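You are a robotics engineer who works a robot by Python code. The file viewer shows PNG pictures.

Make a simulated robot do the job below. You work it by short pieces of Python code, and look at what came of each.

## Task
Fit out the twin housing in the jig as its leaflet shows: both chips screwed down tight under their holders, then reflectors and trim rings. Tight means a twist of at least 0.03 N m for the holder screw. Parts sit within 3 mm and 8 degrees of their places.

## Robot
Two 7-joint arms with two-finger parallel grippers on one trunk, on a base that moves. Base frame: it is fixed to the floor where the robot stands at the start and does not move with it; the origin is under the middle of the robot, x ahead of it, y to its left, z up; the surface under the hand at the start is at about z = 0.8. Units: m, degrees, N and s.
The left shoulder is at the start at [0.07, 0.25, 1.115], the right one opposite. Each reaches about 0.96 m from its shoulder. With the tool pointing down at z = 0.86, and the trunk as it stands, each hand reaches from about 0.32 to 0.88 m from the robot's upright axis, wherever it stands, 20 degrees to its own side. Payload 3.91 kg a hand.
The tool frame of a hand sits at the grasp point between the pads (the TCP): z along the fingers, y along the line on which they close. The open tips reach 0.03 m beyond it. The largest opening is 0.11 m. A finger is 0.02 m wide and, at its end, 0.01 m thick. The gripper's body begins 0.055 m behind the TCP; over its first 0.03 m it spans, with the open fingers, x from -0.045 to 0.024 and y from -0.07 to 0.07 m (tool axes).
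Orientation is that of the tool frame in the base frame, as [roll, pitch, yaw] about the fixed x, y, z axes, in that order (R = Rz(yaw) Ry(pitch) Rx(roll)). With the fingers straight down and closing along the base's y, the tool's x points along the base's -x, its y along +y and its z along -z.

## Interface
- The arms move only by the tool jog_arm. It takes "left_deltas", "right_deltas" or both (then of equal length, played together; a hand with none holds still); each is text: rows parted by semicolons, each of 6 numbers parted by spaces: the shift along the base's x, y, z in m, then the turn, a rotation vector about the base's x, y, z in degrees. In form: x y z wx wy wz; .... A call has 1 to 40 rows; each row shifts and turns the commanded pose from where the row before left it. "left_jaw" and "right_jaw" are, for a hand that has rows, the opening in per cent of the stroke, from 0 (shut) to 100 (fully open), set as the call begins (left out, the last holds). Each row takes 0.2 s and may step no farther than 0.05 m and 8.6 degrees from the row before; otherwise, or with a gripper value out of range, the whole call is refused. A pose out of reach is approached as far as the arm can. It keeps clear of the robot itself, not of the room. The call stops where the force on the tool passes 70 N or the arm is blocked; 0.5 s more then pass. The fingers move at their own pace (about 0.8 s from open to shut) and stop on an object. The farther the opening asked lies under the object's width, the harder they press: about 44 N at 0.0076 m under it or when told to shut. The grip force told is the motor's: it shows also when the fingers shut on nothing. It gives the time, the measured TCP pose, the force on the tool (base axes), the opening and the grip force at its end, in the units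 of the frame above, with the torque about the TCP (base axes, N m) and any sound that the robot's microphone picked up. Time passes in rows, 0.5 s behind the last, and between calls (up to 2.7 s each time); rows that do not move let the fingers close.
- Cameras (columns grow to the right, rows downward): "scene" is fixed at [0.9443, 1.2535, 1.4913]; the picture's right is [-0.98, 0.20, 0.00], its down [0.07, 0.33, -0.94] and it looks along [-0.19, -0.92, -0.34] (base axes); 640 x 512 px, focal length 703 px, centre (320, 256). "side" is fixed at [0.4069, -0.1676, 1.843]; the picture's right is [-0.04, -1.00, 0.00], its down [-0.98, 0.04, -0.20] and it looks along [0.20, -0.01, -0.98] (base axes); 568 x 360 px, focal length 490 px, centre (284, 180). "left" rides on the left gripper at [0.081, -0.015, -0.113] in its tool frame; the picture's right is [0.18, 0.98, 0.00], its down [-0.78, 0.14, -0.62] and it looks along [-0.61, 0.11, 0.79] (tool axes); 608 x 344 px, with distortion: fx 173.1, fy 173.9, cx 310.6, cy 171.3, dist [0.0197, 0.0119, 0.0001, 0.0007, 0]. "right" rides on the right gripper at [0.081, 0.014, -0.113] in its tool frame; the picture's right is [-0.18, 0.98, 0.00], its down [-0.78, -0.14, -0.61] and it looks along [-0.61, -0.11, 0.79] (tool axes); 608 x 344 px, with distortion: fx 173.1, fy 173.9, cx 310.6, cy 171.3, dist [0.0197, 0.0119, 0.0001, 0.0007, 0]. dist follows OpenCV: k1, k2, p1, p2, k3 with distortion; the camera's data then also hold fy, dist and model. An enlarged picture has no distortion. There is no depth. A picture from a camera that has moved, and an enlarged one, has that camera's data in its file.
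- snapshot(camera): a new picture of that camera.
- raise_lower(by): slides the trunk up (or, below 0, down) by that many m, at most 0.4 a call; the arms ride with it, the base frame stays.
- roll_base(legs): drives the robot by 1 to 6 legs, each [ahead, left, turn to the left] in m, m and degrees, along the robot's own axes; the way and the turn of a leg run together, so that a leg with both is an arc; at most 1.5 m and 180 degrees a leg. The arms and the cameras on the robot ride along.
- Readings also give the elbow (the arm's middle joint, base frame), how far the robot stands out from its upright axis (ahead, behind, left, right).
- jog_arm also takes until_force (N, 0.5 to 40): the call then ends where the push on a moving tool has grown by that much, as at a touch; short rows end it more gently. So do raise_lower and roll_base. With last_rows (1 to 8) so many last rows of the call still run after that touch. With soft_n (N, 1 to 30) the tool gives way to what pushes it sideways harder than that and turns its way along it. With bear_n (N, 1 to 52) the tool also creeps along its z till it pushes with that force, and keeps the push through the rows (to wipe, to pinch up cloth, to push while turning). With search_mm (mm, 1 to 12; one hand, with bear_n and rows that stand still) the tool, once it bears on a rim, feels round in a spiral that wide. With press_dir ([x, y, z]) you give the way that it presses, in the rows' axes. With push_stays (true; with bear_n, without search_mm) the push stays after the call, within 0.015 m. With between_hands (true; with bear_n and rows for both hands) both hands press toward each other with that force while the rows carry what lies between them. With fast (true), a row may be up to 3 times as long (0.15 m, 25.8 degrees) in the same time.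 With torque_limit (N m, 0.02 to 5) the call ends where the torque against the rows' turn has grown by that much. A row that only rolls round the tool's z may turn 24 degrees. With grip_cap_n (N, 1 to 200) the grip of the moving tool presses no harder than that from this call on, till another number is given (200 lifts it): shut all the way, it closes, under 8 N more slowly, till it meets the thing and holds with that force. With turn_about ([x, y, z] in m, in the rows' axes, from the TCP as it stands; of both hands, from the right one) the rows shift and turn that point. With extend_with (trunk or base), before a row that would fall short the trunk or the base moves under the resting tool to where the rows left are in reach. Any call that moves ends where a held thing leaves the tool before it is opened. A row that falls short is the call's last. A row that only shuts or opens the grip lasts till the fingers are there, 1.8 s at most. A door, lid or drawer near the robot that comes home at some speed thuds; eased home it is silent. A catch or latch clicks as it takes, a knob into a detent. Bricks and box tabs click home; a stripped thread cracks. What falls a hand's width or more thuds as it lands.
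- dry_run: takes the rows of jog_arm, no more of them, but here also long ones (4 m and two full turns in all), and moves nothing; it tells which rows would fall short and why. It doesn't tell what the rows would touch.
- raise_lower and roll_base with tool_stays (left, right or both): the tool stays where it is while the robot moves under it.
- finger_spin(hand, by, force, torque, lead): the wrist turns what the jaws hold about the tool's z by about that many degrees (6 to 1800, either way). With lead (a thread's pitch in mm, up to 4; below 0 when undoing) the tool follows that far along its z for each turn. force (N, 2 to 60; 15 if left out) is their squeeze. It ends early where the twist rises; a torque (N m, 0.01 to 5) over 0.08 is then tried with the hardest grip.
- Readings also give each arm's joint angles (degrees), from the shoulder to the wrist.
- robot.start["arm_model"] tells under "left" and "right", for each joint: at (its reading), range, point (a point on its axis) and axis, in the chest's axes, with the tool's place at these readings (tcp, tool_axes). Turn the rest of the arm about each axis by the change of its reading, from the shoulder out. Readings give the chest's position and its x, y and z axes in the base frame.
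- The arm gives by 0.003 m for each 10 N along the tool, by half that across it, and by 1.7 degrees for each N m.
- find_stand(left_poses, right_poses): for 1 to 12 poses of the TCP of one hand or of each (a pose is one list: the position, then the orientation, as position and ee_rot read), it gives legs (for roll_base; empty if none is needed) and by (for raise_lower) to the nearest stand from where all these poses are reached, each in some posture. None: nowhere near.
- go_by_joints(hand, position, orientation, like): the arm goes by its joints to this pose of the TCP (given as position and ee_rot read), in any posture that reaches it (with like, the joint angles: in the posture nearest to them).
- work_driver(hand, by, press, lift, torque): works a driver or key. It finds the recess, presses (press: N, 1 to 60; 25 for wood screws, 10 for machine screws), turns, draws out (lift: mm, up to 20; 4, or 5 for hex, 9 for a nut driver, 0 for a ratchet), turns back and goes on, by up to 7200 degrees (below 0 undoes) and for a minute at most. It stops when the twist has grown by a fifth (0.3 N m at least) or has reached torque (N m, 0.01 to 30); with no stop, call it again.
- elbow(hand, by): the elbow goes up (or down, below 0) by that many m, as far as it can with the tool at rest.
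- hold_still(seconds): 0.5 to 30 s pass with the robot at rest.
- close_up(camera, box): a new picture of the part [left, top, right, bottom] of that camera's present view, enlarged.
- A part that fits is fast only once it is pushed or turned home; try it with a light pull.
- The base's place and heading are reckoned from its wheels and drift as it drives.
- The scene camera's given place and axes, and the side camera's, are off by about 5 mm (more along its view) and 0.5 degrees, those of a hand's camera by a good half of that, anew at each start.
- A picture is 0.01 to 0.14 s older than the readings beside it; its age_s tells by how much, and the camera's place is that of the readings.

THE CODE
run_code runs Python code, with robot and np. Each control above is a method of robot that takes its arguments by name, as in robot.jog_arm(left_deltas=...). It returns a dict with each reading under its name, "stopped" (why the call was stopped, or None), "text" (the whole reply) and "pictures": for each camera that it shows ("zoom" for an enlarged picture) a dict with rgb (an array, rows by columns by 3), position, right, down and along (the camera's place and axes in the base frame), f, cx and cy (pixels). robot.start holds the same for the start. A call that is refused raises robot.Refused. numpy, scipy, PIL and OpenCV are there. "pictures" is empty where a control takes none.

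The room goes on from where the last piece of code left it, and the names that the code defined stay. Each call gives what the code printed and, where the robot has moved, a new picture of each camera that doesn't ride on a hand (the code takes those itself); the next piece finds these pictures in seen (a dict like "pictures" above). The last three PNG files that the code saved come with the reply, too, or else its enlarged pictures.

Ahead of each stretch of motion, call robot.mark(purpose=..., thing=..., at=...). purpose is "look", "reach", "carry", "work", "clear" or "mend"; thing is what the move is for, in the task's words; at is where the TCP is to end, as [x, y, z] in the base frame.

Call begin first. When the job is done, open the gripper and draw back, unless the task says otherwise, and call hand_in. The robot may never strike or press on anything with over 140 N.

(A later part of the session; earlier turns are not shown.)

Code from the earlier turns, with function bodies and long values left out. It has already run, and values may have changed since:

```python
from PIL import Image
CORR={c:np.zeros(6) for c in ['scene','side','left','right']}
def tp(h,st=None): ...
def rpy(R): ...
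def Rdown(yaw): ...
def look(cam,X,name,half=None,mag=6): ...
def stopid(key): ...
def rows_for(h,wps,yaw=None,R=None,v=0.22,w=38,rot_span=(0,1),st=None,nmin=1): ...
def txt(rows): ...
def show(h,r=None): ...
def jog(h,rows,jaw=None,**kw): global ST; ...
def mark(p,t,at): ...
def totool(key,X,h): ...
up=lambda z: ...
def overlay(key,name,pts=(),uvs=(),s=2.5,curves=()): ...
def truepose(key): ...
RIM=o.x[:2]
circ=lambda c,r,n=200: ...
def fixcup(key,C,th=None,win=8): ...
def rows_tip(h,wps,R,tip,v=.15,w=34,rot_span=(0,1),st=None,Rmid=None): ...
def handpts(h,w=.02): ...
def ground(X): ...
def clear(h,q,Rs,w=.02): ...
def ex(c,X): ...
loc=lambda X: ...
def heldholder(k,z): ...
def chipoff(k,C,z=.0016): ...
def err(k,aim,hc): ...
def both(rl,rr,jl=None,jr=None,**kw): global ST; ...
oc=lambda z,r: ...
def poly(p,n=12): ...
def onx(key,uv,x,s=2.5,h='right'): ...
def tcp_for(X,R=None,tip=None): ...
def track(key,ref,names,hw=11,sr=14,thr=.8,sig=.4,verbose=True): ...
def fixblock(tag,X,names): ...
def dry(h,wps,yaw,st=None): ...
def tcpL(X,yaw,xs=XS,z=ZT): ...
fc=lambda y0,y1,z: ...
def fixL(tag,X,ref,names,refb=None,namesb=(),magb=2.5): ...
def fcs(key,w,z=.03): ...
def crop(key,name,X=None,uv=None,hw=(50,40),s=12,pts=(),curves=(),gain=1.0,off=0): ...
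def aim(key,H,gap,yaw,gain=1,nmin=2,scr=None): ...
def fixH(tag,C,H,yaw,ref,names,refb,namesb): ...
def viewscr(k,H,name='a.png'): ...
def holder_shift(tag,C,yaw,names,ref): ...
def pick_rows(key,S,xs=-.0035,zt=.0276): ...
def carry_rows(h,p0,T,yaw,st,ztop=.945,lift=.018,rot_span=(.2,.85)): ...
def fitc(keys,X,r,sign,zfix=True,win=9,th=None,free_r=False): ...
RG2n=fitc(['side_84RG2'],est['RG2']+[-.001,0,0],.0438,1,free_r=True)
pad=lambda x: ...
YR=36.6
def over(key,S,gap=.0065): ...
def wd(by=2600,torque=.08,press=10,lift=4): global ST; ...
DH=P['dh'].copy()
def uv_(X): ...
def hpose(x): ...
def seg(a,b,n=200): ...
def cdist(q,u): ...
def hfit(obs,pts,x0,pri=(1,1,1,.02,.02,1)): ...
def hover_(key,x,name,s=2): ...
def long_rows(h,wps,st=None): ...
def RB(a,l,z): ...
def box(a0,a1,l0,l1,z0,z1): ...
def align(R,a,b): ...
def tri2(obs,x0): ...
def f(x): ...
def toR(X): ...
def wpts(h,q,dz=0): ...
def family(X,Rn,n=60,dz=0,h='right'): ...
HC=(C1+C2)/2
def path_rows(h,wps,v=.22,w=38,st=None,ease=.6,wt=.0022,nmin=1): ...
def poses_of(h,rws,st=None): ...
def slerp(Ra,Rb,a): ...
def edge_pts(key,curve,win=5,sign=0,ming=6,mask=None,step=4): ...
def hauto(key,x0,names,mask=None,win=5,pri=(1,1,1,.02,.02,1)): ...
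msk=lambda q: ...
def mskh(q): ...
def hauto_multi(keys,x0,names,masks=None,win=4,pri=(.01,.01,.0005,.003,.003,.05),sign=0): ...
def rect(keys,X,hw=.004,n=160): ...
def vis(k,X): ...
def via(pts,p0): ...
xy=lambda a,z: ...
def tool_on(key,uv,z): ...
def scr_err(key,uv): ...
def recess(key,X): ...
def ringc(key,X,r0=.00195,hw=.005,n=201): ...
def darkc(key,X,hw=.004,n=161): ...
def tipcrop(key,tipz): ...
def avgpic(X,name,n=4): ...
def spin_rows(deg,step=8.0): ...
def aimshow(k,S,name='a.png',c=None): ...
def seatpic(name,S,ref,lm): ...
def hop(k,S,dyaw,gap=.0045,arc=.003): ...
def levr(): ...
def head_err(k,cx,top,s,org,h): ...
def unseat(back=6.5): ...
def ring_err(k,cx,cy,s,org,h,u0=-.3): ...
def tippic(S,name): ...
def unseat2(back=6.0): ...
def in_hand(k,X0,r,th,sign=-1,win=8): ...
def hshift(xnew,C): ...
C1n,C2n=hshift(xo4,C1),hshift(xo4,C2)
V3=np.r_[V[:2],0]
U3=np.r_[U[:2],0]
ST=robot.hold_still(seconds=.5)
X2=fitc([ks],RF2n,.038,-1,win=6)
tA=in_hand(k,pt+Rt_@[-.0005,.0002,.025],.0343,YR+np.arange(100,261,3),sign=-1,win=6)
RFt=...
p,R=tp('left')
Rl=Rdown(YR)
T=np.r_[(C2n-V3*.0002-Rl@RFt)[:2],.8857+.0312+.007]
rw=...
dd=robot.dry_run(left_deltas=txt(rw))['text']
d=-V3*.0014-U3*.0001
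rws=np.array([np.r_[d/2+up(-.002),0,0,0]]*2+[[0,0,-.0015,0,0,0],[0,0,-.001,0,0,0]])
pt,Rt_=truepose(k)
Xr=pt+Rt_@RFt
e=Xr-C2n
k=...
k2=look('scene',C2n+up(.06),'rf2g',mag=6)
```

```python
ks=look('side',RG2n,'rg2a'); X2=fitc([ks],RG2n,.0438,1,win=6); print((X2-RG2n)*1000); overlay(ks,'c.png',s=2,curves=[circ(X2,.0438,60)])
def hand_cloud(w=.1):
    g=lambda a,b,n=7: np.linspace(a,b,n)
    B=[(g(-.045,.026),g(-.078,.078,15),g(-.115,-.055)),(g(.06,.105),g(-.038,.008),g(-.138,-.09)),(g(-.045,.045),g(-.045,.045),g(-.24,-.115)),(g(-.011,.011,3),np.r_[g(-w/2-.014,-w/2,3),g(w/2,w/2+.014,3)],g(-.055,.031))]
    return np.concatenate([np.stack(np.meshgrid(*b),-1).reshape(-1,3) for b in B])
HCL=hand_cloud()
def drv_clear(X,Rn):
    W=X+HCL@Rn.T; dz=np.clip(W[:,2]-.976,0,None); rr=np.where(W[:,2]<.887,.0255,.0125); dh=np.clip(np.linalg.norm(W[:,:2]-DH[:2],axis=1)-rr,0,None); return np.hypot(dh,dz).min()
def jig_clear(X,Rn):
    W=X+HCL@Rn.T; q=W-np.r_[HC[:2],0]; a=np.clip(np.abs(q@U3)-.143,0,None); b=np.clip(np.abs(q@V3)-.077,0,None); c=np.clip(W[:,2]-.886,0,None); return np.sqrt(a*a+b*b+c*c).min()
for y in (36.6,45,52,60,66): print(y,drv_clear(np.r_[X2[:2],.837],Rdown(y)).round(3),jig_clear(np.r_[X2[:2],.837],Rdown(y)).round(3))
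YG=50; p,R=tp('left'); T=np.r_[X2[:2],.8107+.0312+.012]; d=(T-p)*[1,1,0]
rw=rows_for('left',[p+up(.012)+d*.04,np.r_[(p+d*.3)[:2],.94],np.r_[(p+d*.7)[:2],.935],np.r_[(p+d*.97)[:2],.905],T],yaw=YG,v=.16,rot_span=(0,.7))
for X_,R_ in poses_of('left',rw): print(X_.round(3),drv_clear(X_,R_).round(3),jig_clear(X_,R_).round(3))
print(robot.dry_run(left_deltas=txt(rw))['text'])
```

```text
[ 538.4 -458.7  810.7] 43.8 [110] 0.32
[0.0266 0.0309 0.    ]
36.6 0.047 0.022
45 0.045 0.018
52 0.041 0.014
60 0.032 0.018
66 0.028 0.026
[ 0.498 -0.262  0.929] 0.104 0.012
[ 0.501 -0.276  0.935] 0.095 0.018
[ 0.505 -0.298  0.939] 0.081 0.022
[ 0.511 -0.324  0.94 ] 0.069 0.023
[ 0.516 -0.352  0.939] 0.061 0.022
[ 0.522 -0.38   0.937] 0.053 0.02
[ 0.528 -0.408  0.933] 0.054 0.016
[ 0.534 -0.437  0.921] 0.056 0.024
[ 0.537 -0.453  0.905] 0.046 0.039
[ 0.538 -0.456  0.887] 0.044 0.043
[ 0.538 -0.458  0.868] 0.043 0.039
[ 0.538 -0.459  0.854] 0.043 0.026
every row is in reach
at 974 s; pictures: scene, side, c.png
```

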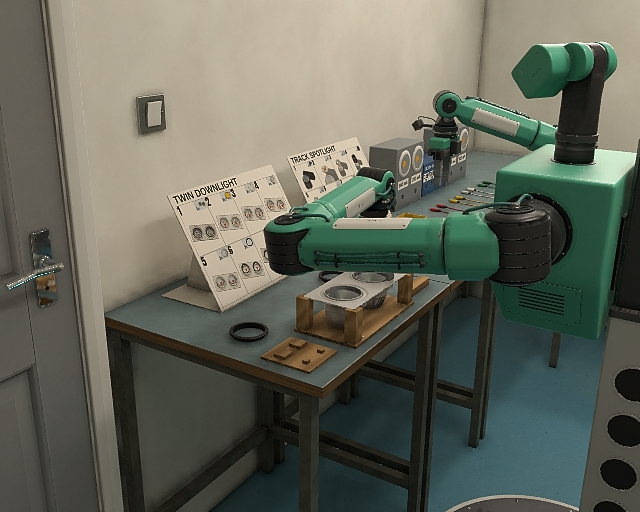

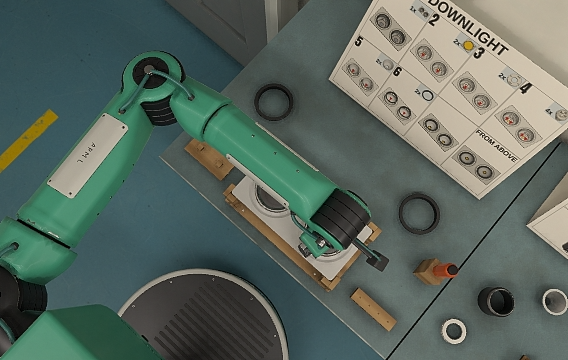

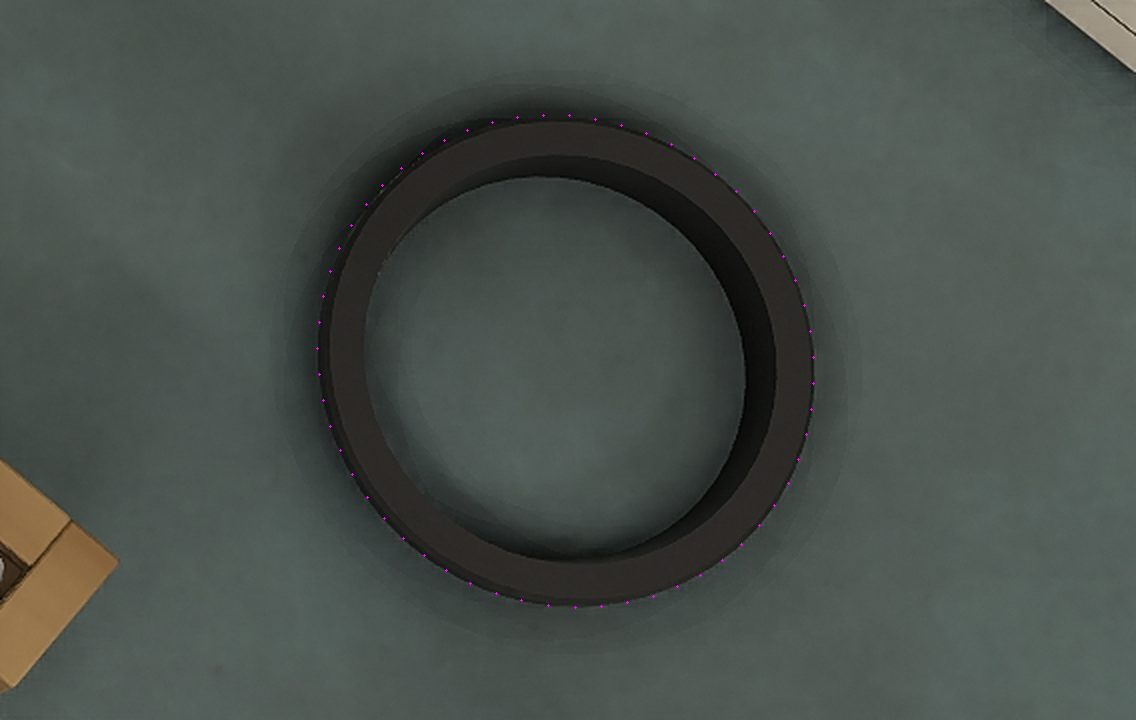

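```python
rw=rows_for('left',[p+up(.012)+d*.04,np.r_[(p+d*.3)[:2],.94],np.r_[(p+d*.7)[:2],.937],np.r_[(p+d*.97)[:2],.905],T],yaw=YR,v=.16)
print(min(drv_clear(*x) for x in poses_of('left',rw)),[round(jig_clear(*x),3) for x in poses_of('left',rw)])
mark('reach','trim ring',np.r_[X2[:2],.837])
r=jog('left',rw)
k=look('left',X2,'rg2b',mag=2.3); CORR.setdefault(stopid(k),np.zeros(6))
crop(k,'a.png',uv=np.array([304,172]),hw=(150,130),s=5,gain=2.0,curves=[circ(X2,.0438,60),circ(X2,.0365,60)])
k3=look('side',C2n+up(.05),'rf2h',mag=6); overlay(k3,'c.png',s=2,curves=[circ(C2n+up(.049),.0343,60)])
k2=look('scene',X2,'rg2b',mag=6); overlay(k2,'b.png',s=2);
```

```text
0.04687238749948236 [np.float64(0.013), np.float64(0.019), np.float64(0.023), np.float64(0.023), np.float64(0.022), np.float64(0.02), np.float64(0.012), np.float64(0.029), np.float64(0.035), np.float64(0.037), np.float64(0.031)]
left t 976.2 p [0.5389, -0.459, 0.8524] rot [179.9, 0.1, -143.4] yaw 36.6 F [0.0, -0.1, 0.0] M [0.0, -0.04, 0.01] w 0.1 0.1 q [81.5, -11.6, -87.2, 48.2, -99.2, 87.6, -40.2] stopped: None []
crop origin 154 42 s 5
at 976 s; pictures: scene, side, a.png, c.png, b.png
```

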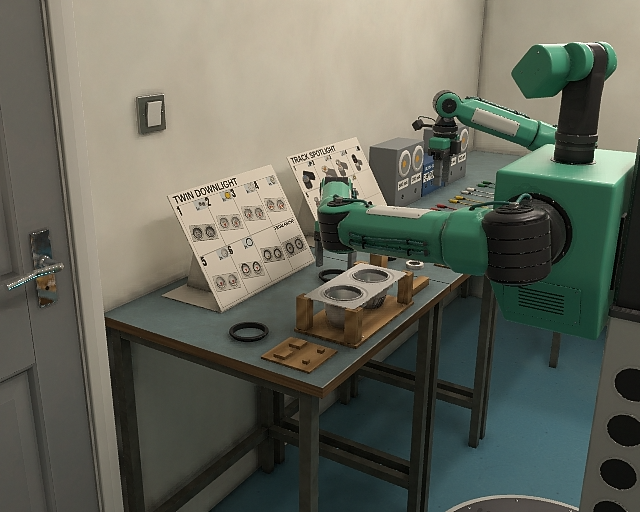

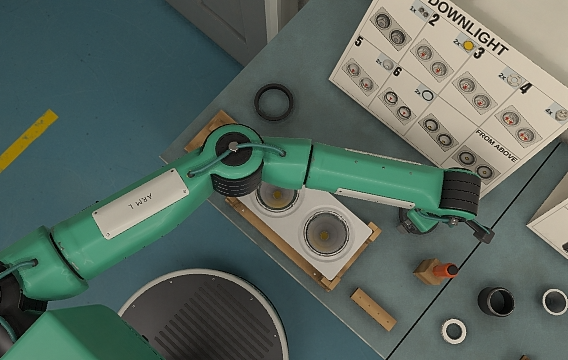

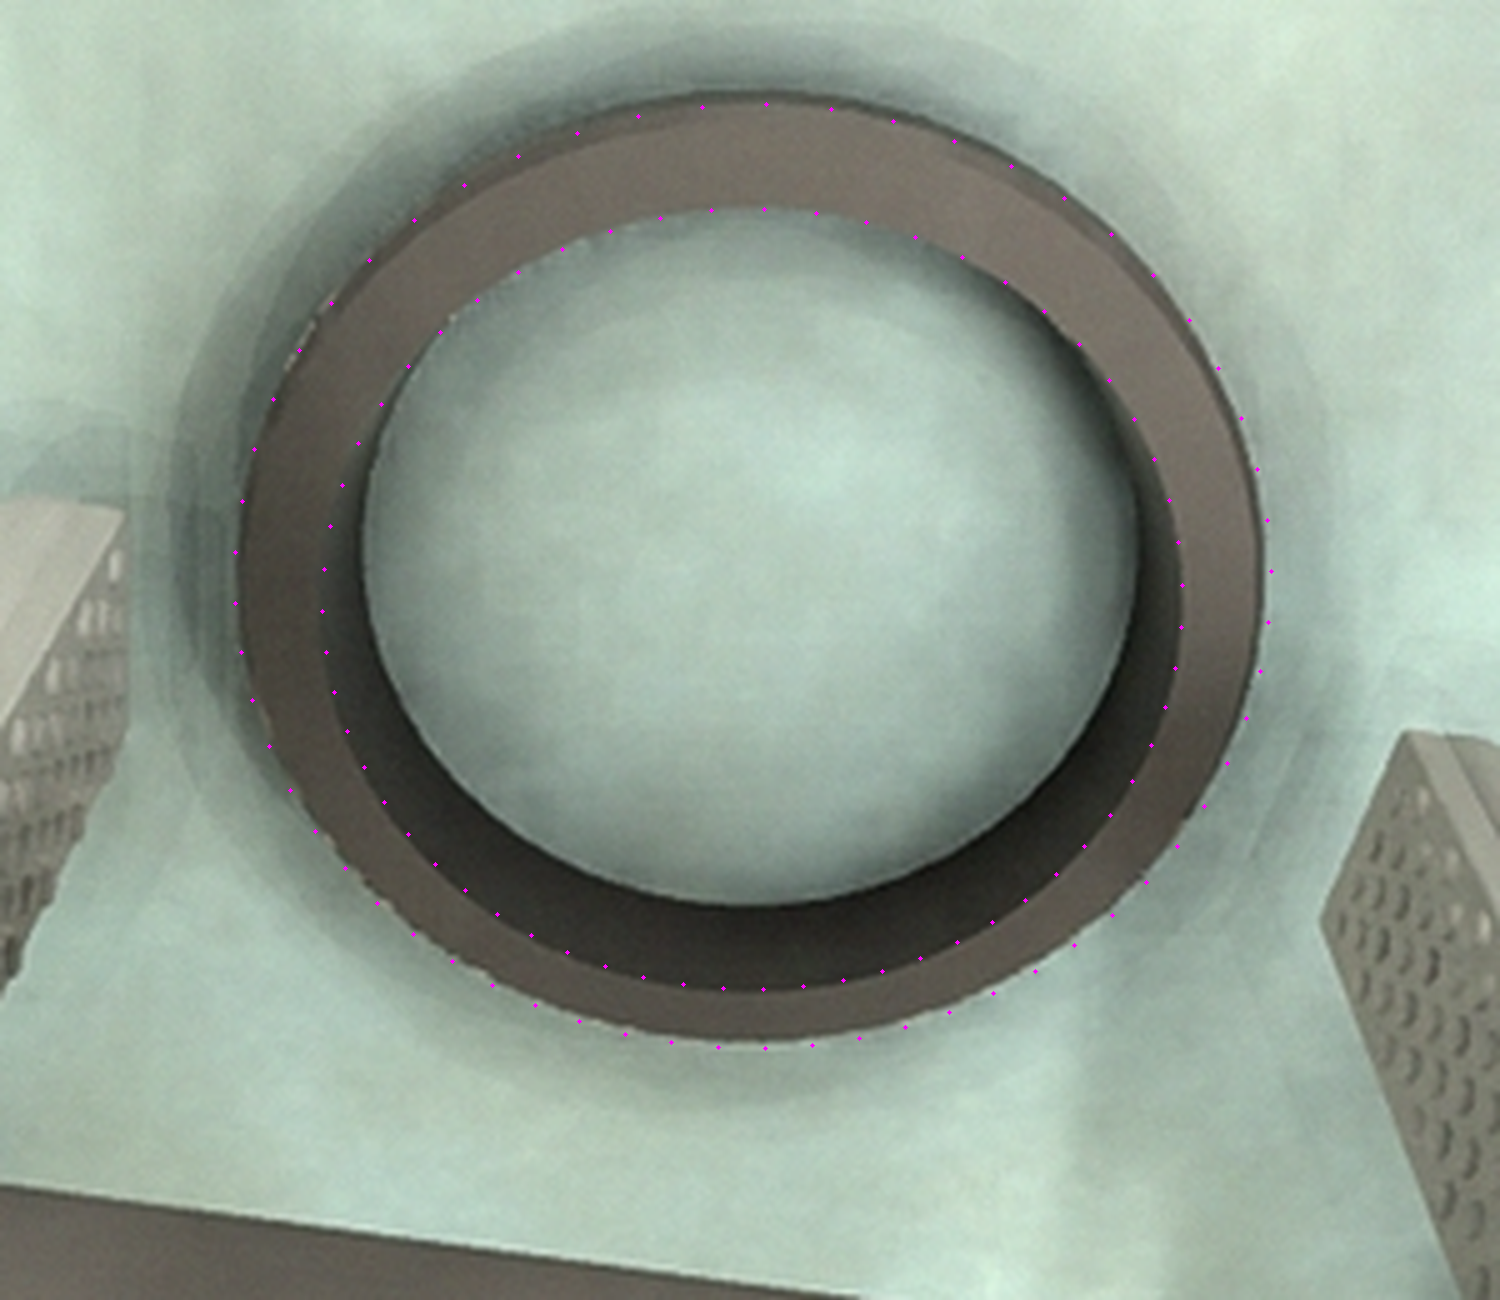

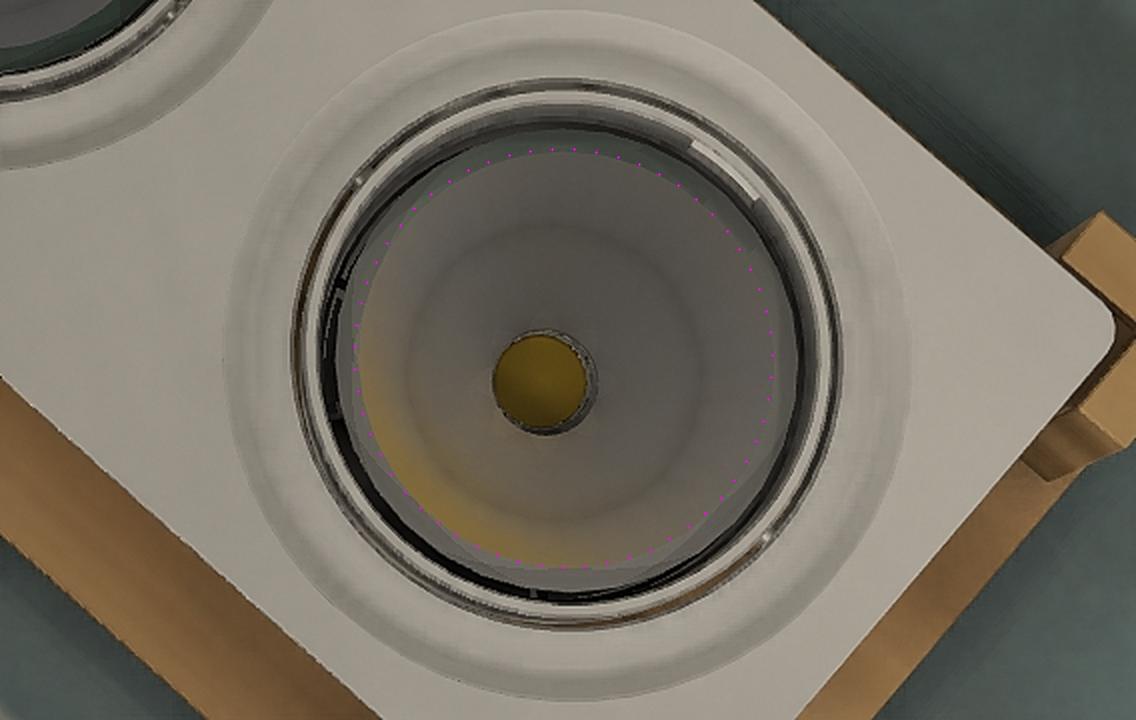

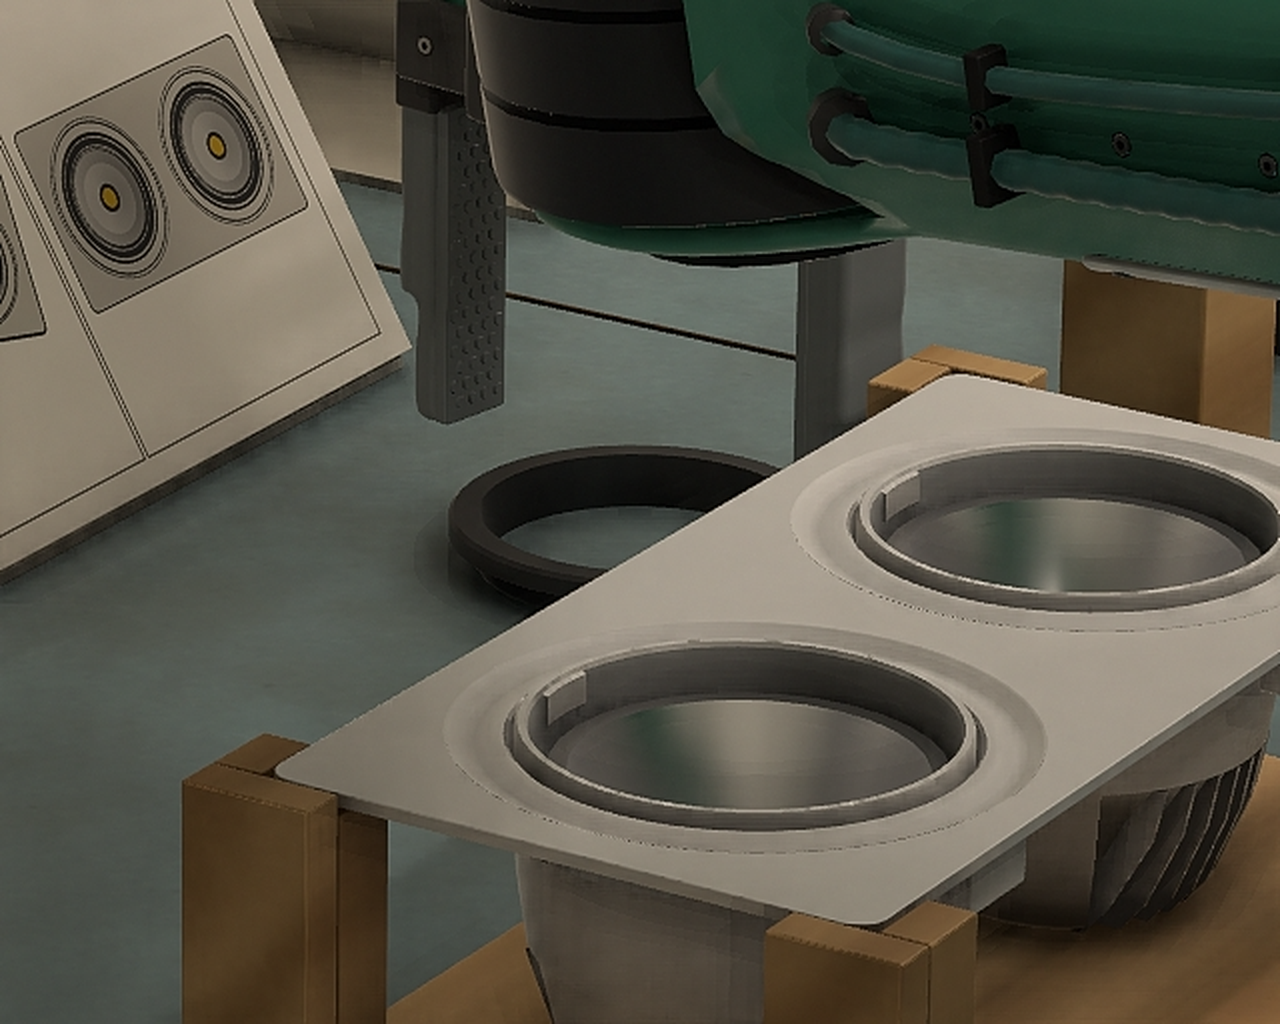

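```python
k=look('left',X2,'rg2c',mag=2.0)
CORR.setdefault(stopid(k),np.zeros(6))
Xm=fitc([k],X2,.0365,+1,zfix=True,win=6,th=YR+np.arange(0,360,4))
print('in tool',totool(k,Xm,'left')*1000)
p,R=truepose(k); print(p,rpy(R))
overlay(k,'a.png',s=2.2,curves=[circ(Xm,.0365,100),circ(Xm,.0435,100),circ(Xm-up(.005),.0435,100)]+fcs(k,.05))
show('left')
```

```text
[ 538.6 -458.5  810.7] 36.5 [68] 0.14
in tool [ 0.4478 -0.7776 42.1652]
[ 0.5386 -0.4576  0.8529] [ 179.8821   -0.0336 -143.5521]
left t 976.2 p [0.5389, -0.459, 0.8524] rot [179.9, 0.1, -143.4] yaw 36.6 F [0.0, -0.1, 0.0] M [0.0, -0.04, 0.01] w 0.1 0.1 q [81.5, -11.6, -87.2, 48.2, -99.2, 87.6, -40.2] stopped: None []
at 976 s; pictures: a.png
```

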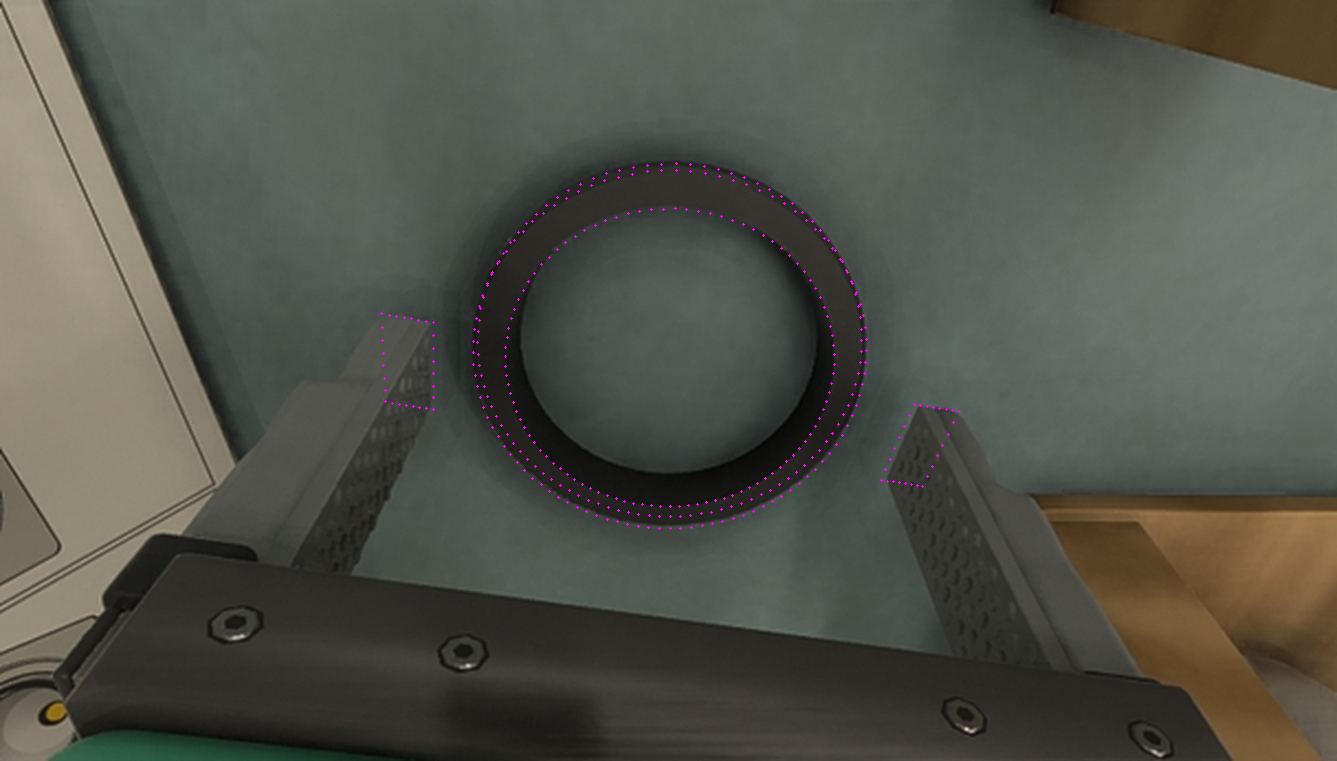

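```python
pt,Rt_=truepose(k)
want=np.array([0,0.0003,0.0262])
d=Xm-(pt+Rt_@want); print(d*1000)
p0,R0=tp('left')
mark('reach','trim ring',p0+d)
r=jog('left',np.array([np.r_[d*.45,0,0,0],np.r_[d*.4,0,0,0],np.r_[d*.15,0,0,0]]))
k=look('left',Xm,'rg2d',mag=2.0); CORR.setdefault(stopid(k),np.zeros(6))
Xm2=fitc([k],Xm,.0365,+1,zfix=True,win=6,th=YR+np.arange(0,360,4)); print('in tool',totool(k,Xm2,'left')*1000)
overlay(k,'a.png',s=2.2,curves=[circ(Xm2,.0365,100),circ(Xm2,.0435,100)]+fcs(k,.05))
```

```text
[  0.2529  -1.112  -15.9671]
left t 977.7 p [0.5381, -0.459, 0.8372] rot [179.9, 0.0, -143.4] yaw 36.6 F [0.7, -0.3, -0.5] M [-0.01, 0.02, 0.0] w 0.1 0.1 q [80.4, -12.0, -87.9, 47.2, -99.7, 86.4, -40.7] stopped: None []
[ 539.  -458.1  810.7] 36.5 [70] 0.27
in tool [-0.4926 -0.183  26.8975]
at 978 s; pictures: scene, side, a.png
```

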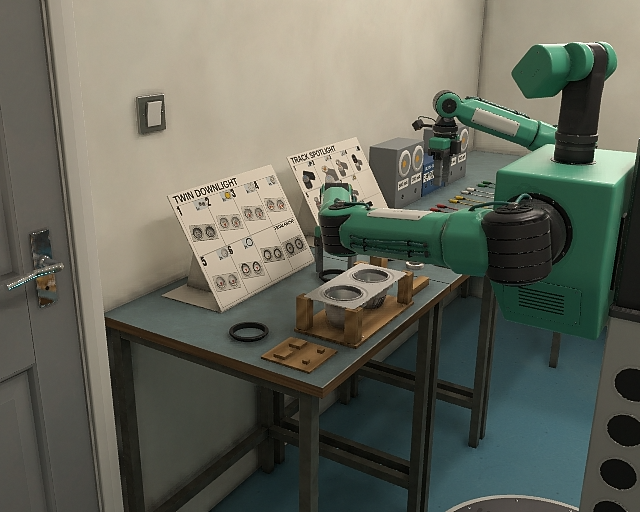

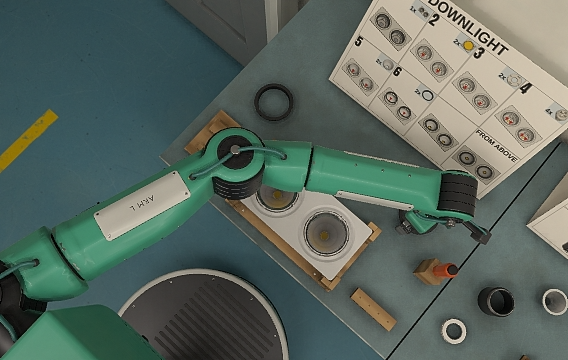

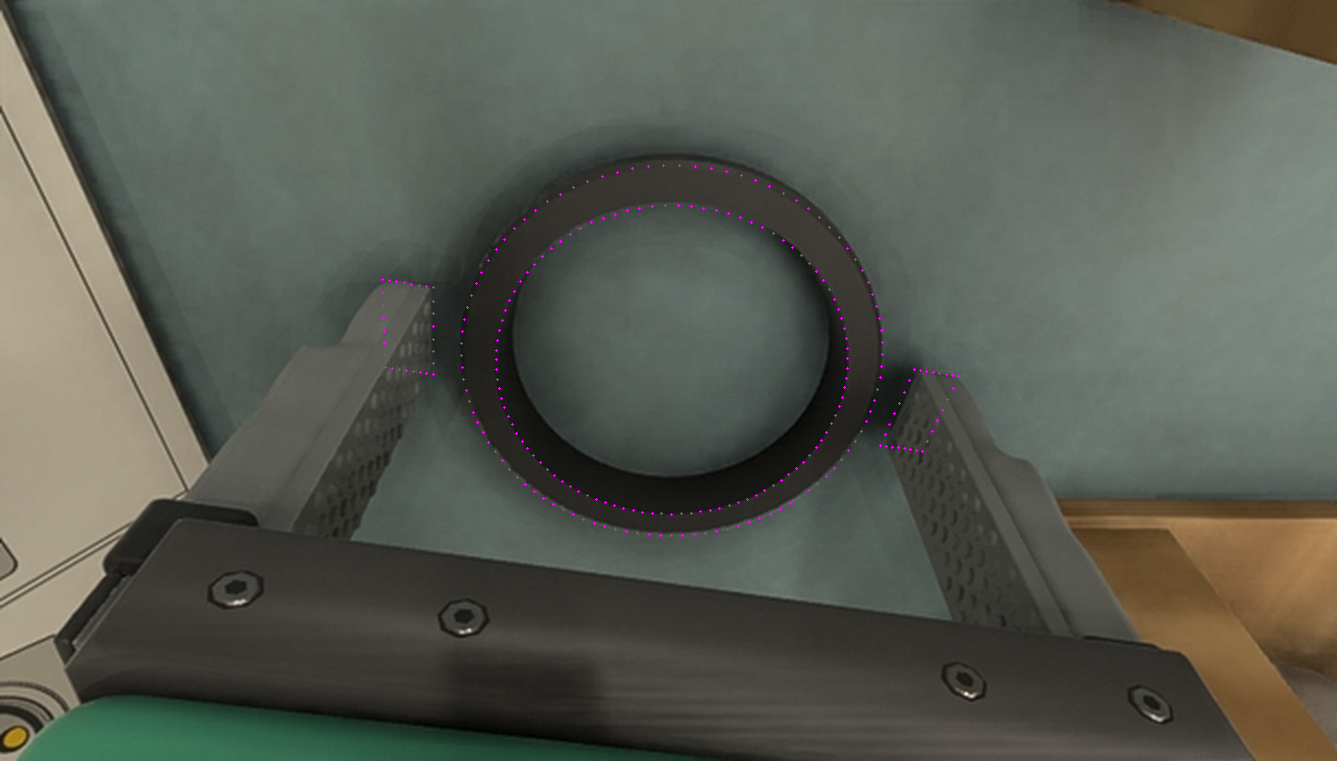

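```python
z=robot.close_up(camera='side',box=[385,80,515,190])['pictures']['zoom']
Image.fromarray(z['rgb']).resize((z['rgb'].shape[1]*2,z['rgb'].shape[0]*2),Image.LANCZOS).save('a.png')
z=robot.close_up(camera='scene',box=[200,205,320,301])['pictures']['zoom']
Image.fromarray(z['rgb']).resize((z['rgb'].shape[1]*2,z['rgb'].shape[0]*2),Image.LANCZOS).save('b.png')
```

```text
at 978 s; pictures: a.png, b.png
```

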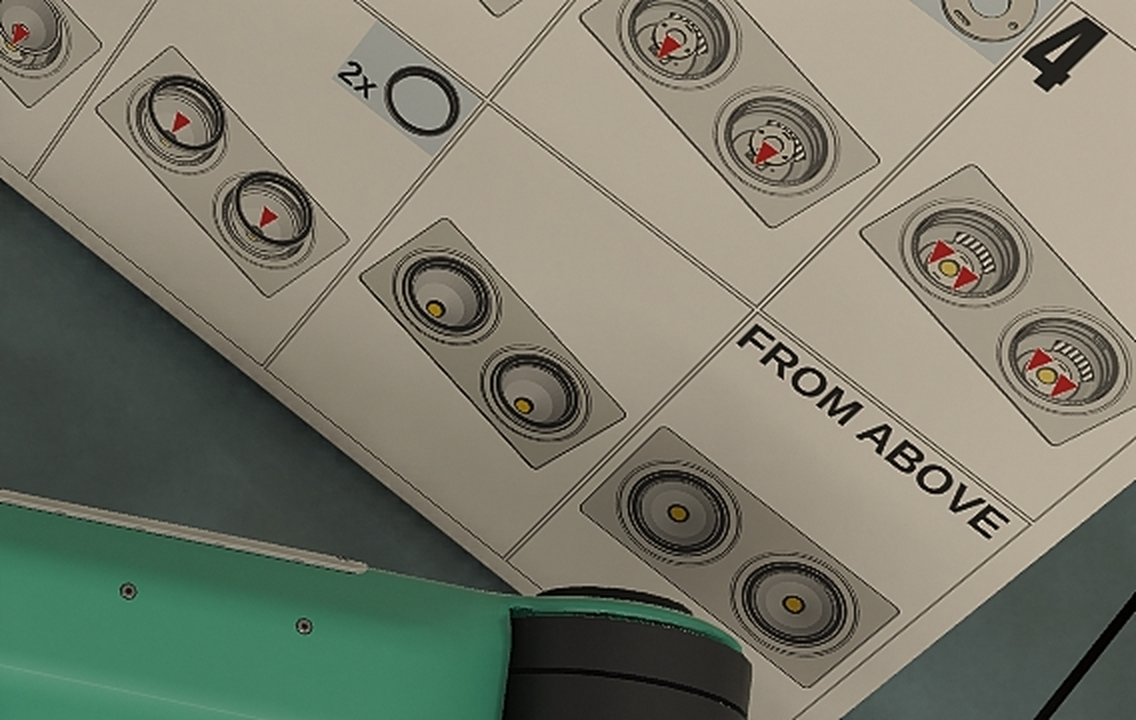

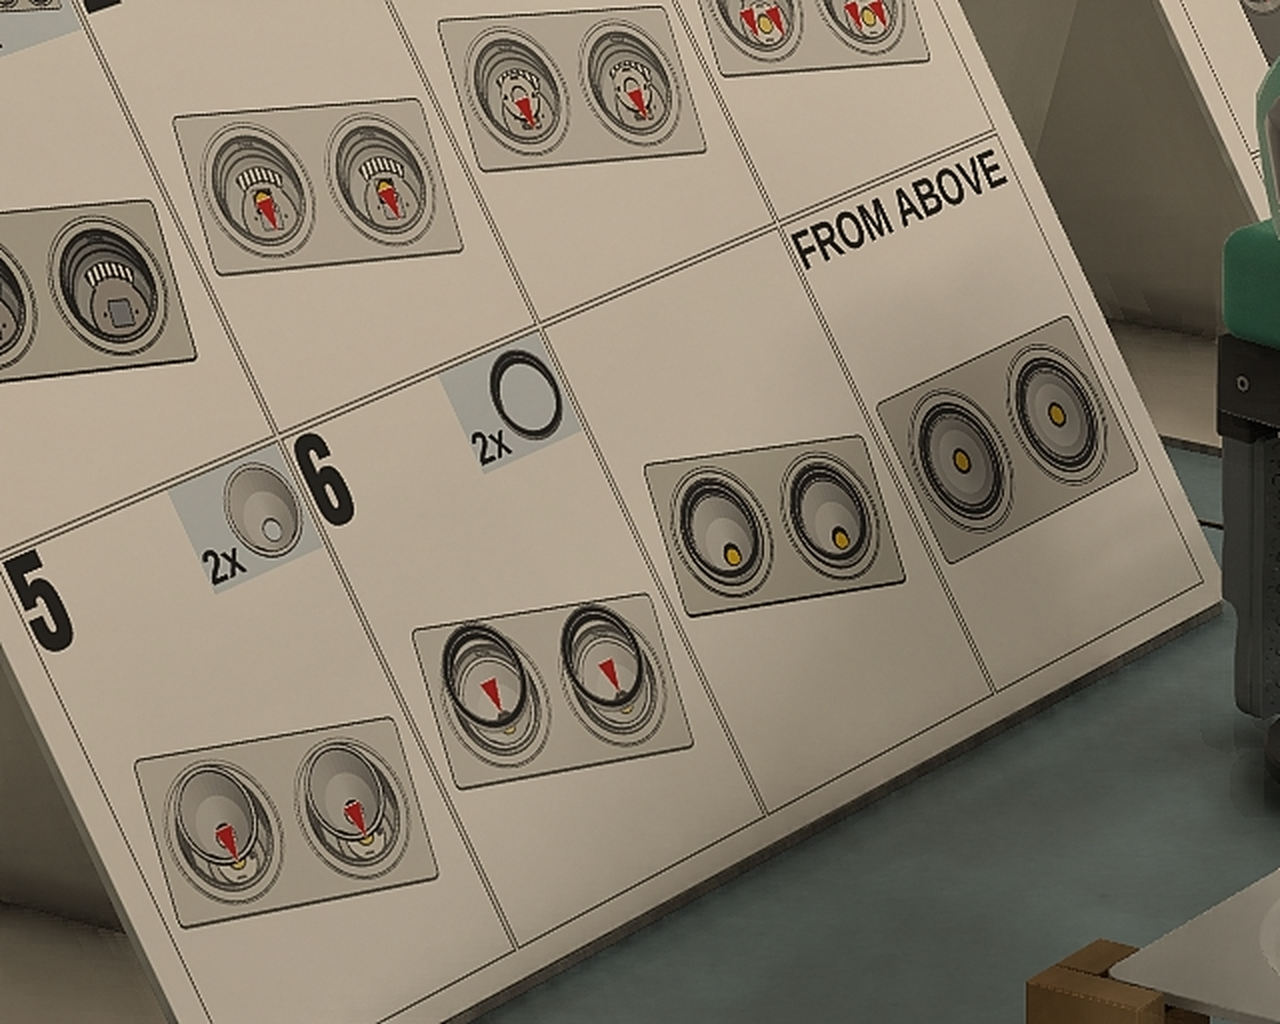

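```python
r=jog('left',np.array([[0,0,-.0003,0,0,0],[0,0,-.0002,0,0,0],[0,0,0,0,0,0],[0,0,0,0,0,0],[0,0,0,0,0,0]]),jaw=0.0,grip_cap_n=30)
k=look('left',Xm2,'rg2e',mag=2.0)
ih=in_hand(k,Xm2,.0365,YR+np.arange(0,360,4),sign=+1,win=6)
p,R=truepose(k); Xh=p+R@ih
overlay(k,'a.png',s=2.2,curves=[circ(Xh,.0365,100),circ(Xh,.0435,100)]+fcs(k,ST['left_grip_width']/2))
```

```text
left t 979.5 p [0.538, -0.4588, 0.8369] rot [-179.8, -0.3, -143.5] yaw 36.5 F [-0.6, 0.6, 1.1] M [0.04, -0.01, 0.0] w 0.0858 27.4 q [80.3, -11.8, -87.9, 47.5, -99.8, 86.1, -40.5] stopped: None []
[ 537.1 -459.4  811.2] 36.5 [66] 0.14
in hand [ 0.57  0.47 26.11]
at 980 s; pictures: scene, side, a.png
```

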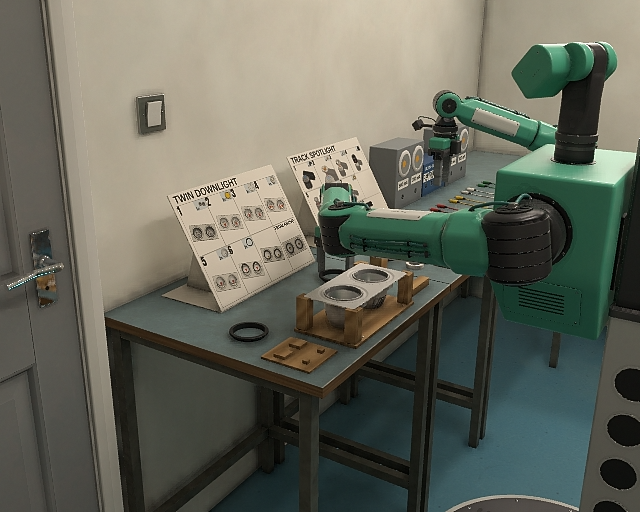

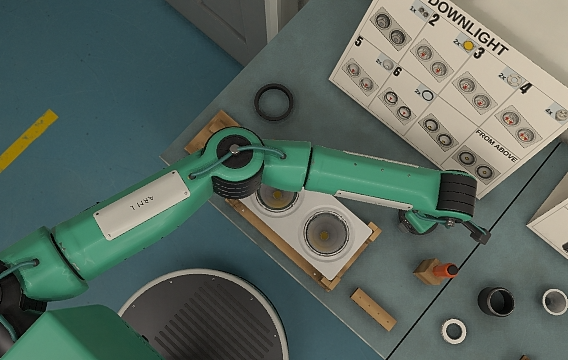

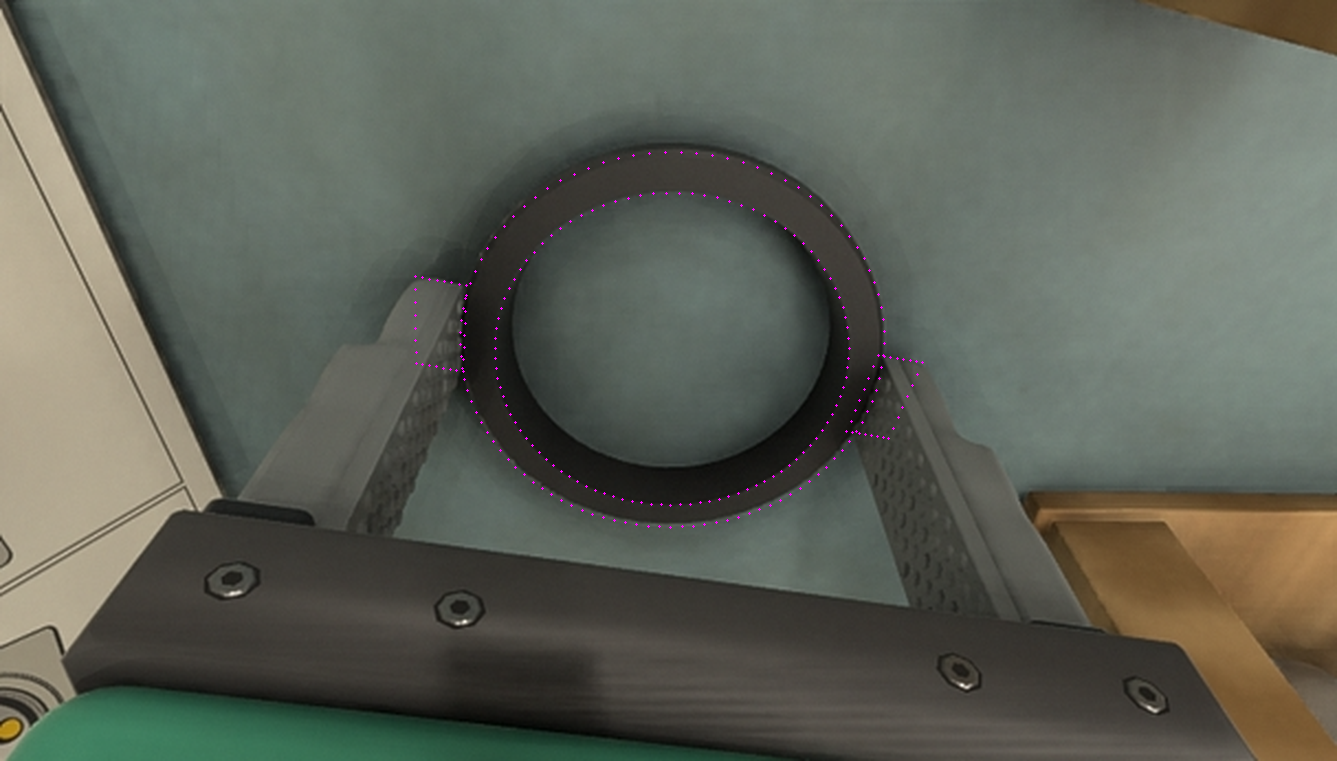

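```python
IH=ih.copy()
p0,R0=tp('left'); Rn=Rdown(YR)
T=np.r_[C2n[:2],0.945]-np.r_[(Rn@IH)[:2],0]
wps=[p0+up(.05),np.r_[p0[:2]*.93+T[:2]*.07,0.945],np.r_[p0[:2]*.5+T[:2]*.5,0.965],np.r_[p0[:2]*.08+T[:2]*.92,0.958],T]
rows=rows_for('left',wps,R=Rn,v=.18)
pp=p0+np.cumsum(rows[:,:3],0)
ringpts=lambda X:np.r_[circ(X+Rn@IH-up(.012),.040,36),circ(X+Rn@IH-up(.005),.0435,36)]
def rj(X):
    W=ringpts(X); q=W-np.r_[HC[:2],0]; a=np.clip(np.abs(q@U3)-.143,0,None); b=np.clip(np.abs(q@V3)-.077,0,None); c=np.clip(W[:,2]-.886,0,None); return np.sqrt(a*a+b*b+c*c).min()
for x in pp: print(x.round(3),round(drv_clear(x,Rn),3),round(jig_clear(x,Rn),3),round(rj(x),3))
print(robot.dry_run(left_deltas=txt(rows))['text'][:400])
```

```text
[ 0.538 -0.459  0.85 ] 0.047 0.029 0.058
[ 0.538 -0.459  0.868] 0.047 0.038 0.058
[ 0.538 -0.459  0.891] 0.05 0.038 0.058
[ 0.537 -0.454  0.921] 0.057 0.033 0.054
[ 0.535 -0.445  0.945] 0.069 0.036 0.052
[ 0.531 -0.424  0.955] 0.072 0.038 0.042
[ 0.525 -0.39   0.962] 0.077 0.045 0.038
[ 0.518 -0.357  0.965] 0.083 0.048 0.041
[ 0.513 -0.328  0.964] 0.088 0.047 0.04
[ 0.507 -0.301  0.962] 0.098 0.045 0.038
[ 0.503 -0.279  0.96 ] 0.109 0.043 0.035
[ 0.5   -0.263  0.954] 0.117 0.037 0.03
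[ 0.498 -0.254  0.945] 0.119 0.028 0.021
every row is in reach
at 980 s; pictures: scene, side
```

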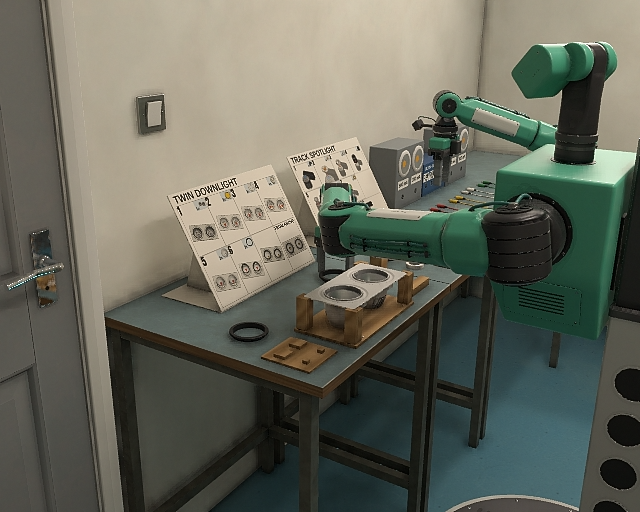

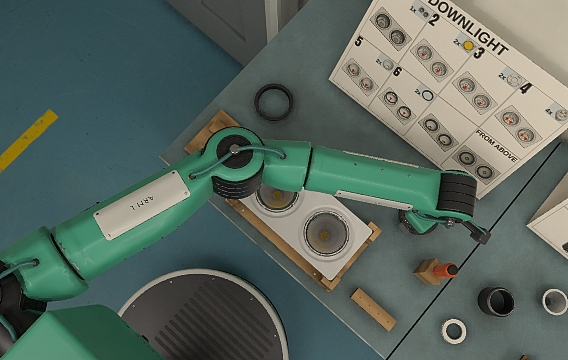

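```python
mark('carry','trim ring',np.r_[T[:2],0.9168])
r=jog('left',rows)
k=look('left',C2n+up(.07),'rg2f',mag=2.0)
CORR.setdefault(stopid(k),np.zeros(6))
p,R=truepose(k)
overlay(k,'a.png',s=2.2,curves=[circ(p+R@IH,.0365,100),circ(p+R@IH,.0435,100),circ(C2n+up(RIM[0]),RIM[1],100)])
overlay(k,'b.png',s=2.2)
```

```text
left t 982.6 p [0.4992, -0.2531, 0.9458] rot [179.8, 0.1, -143.4] yaw 36.6 F [-0.3, -0.9, 0.1] M [0.0, 0.01, 0.02] w 0.0858 27.4 q [84.1, 13.7, -81.2, 103.5, -93.9, 98.6, -10.9] stopped: None []
at 983 s; pictures: scene, side, a.png, b.png
```

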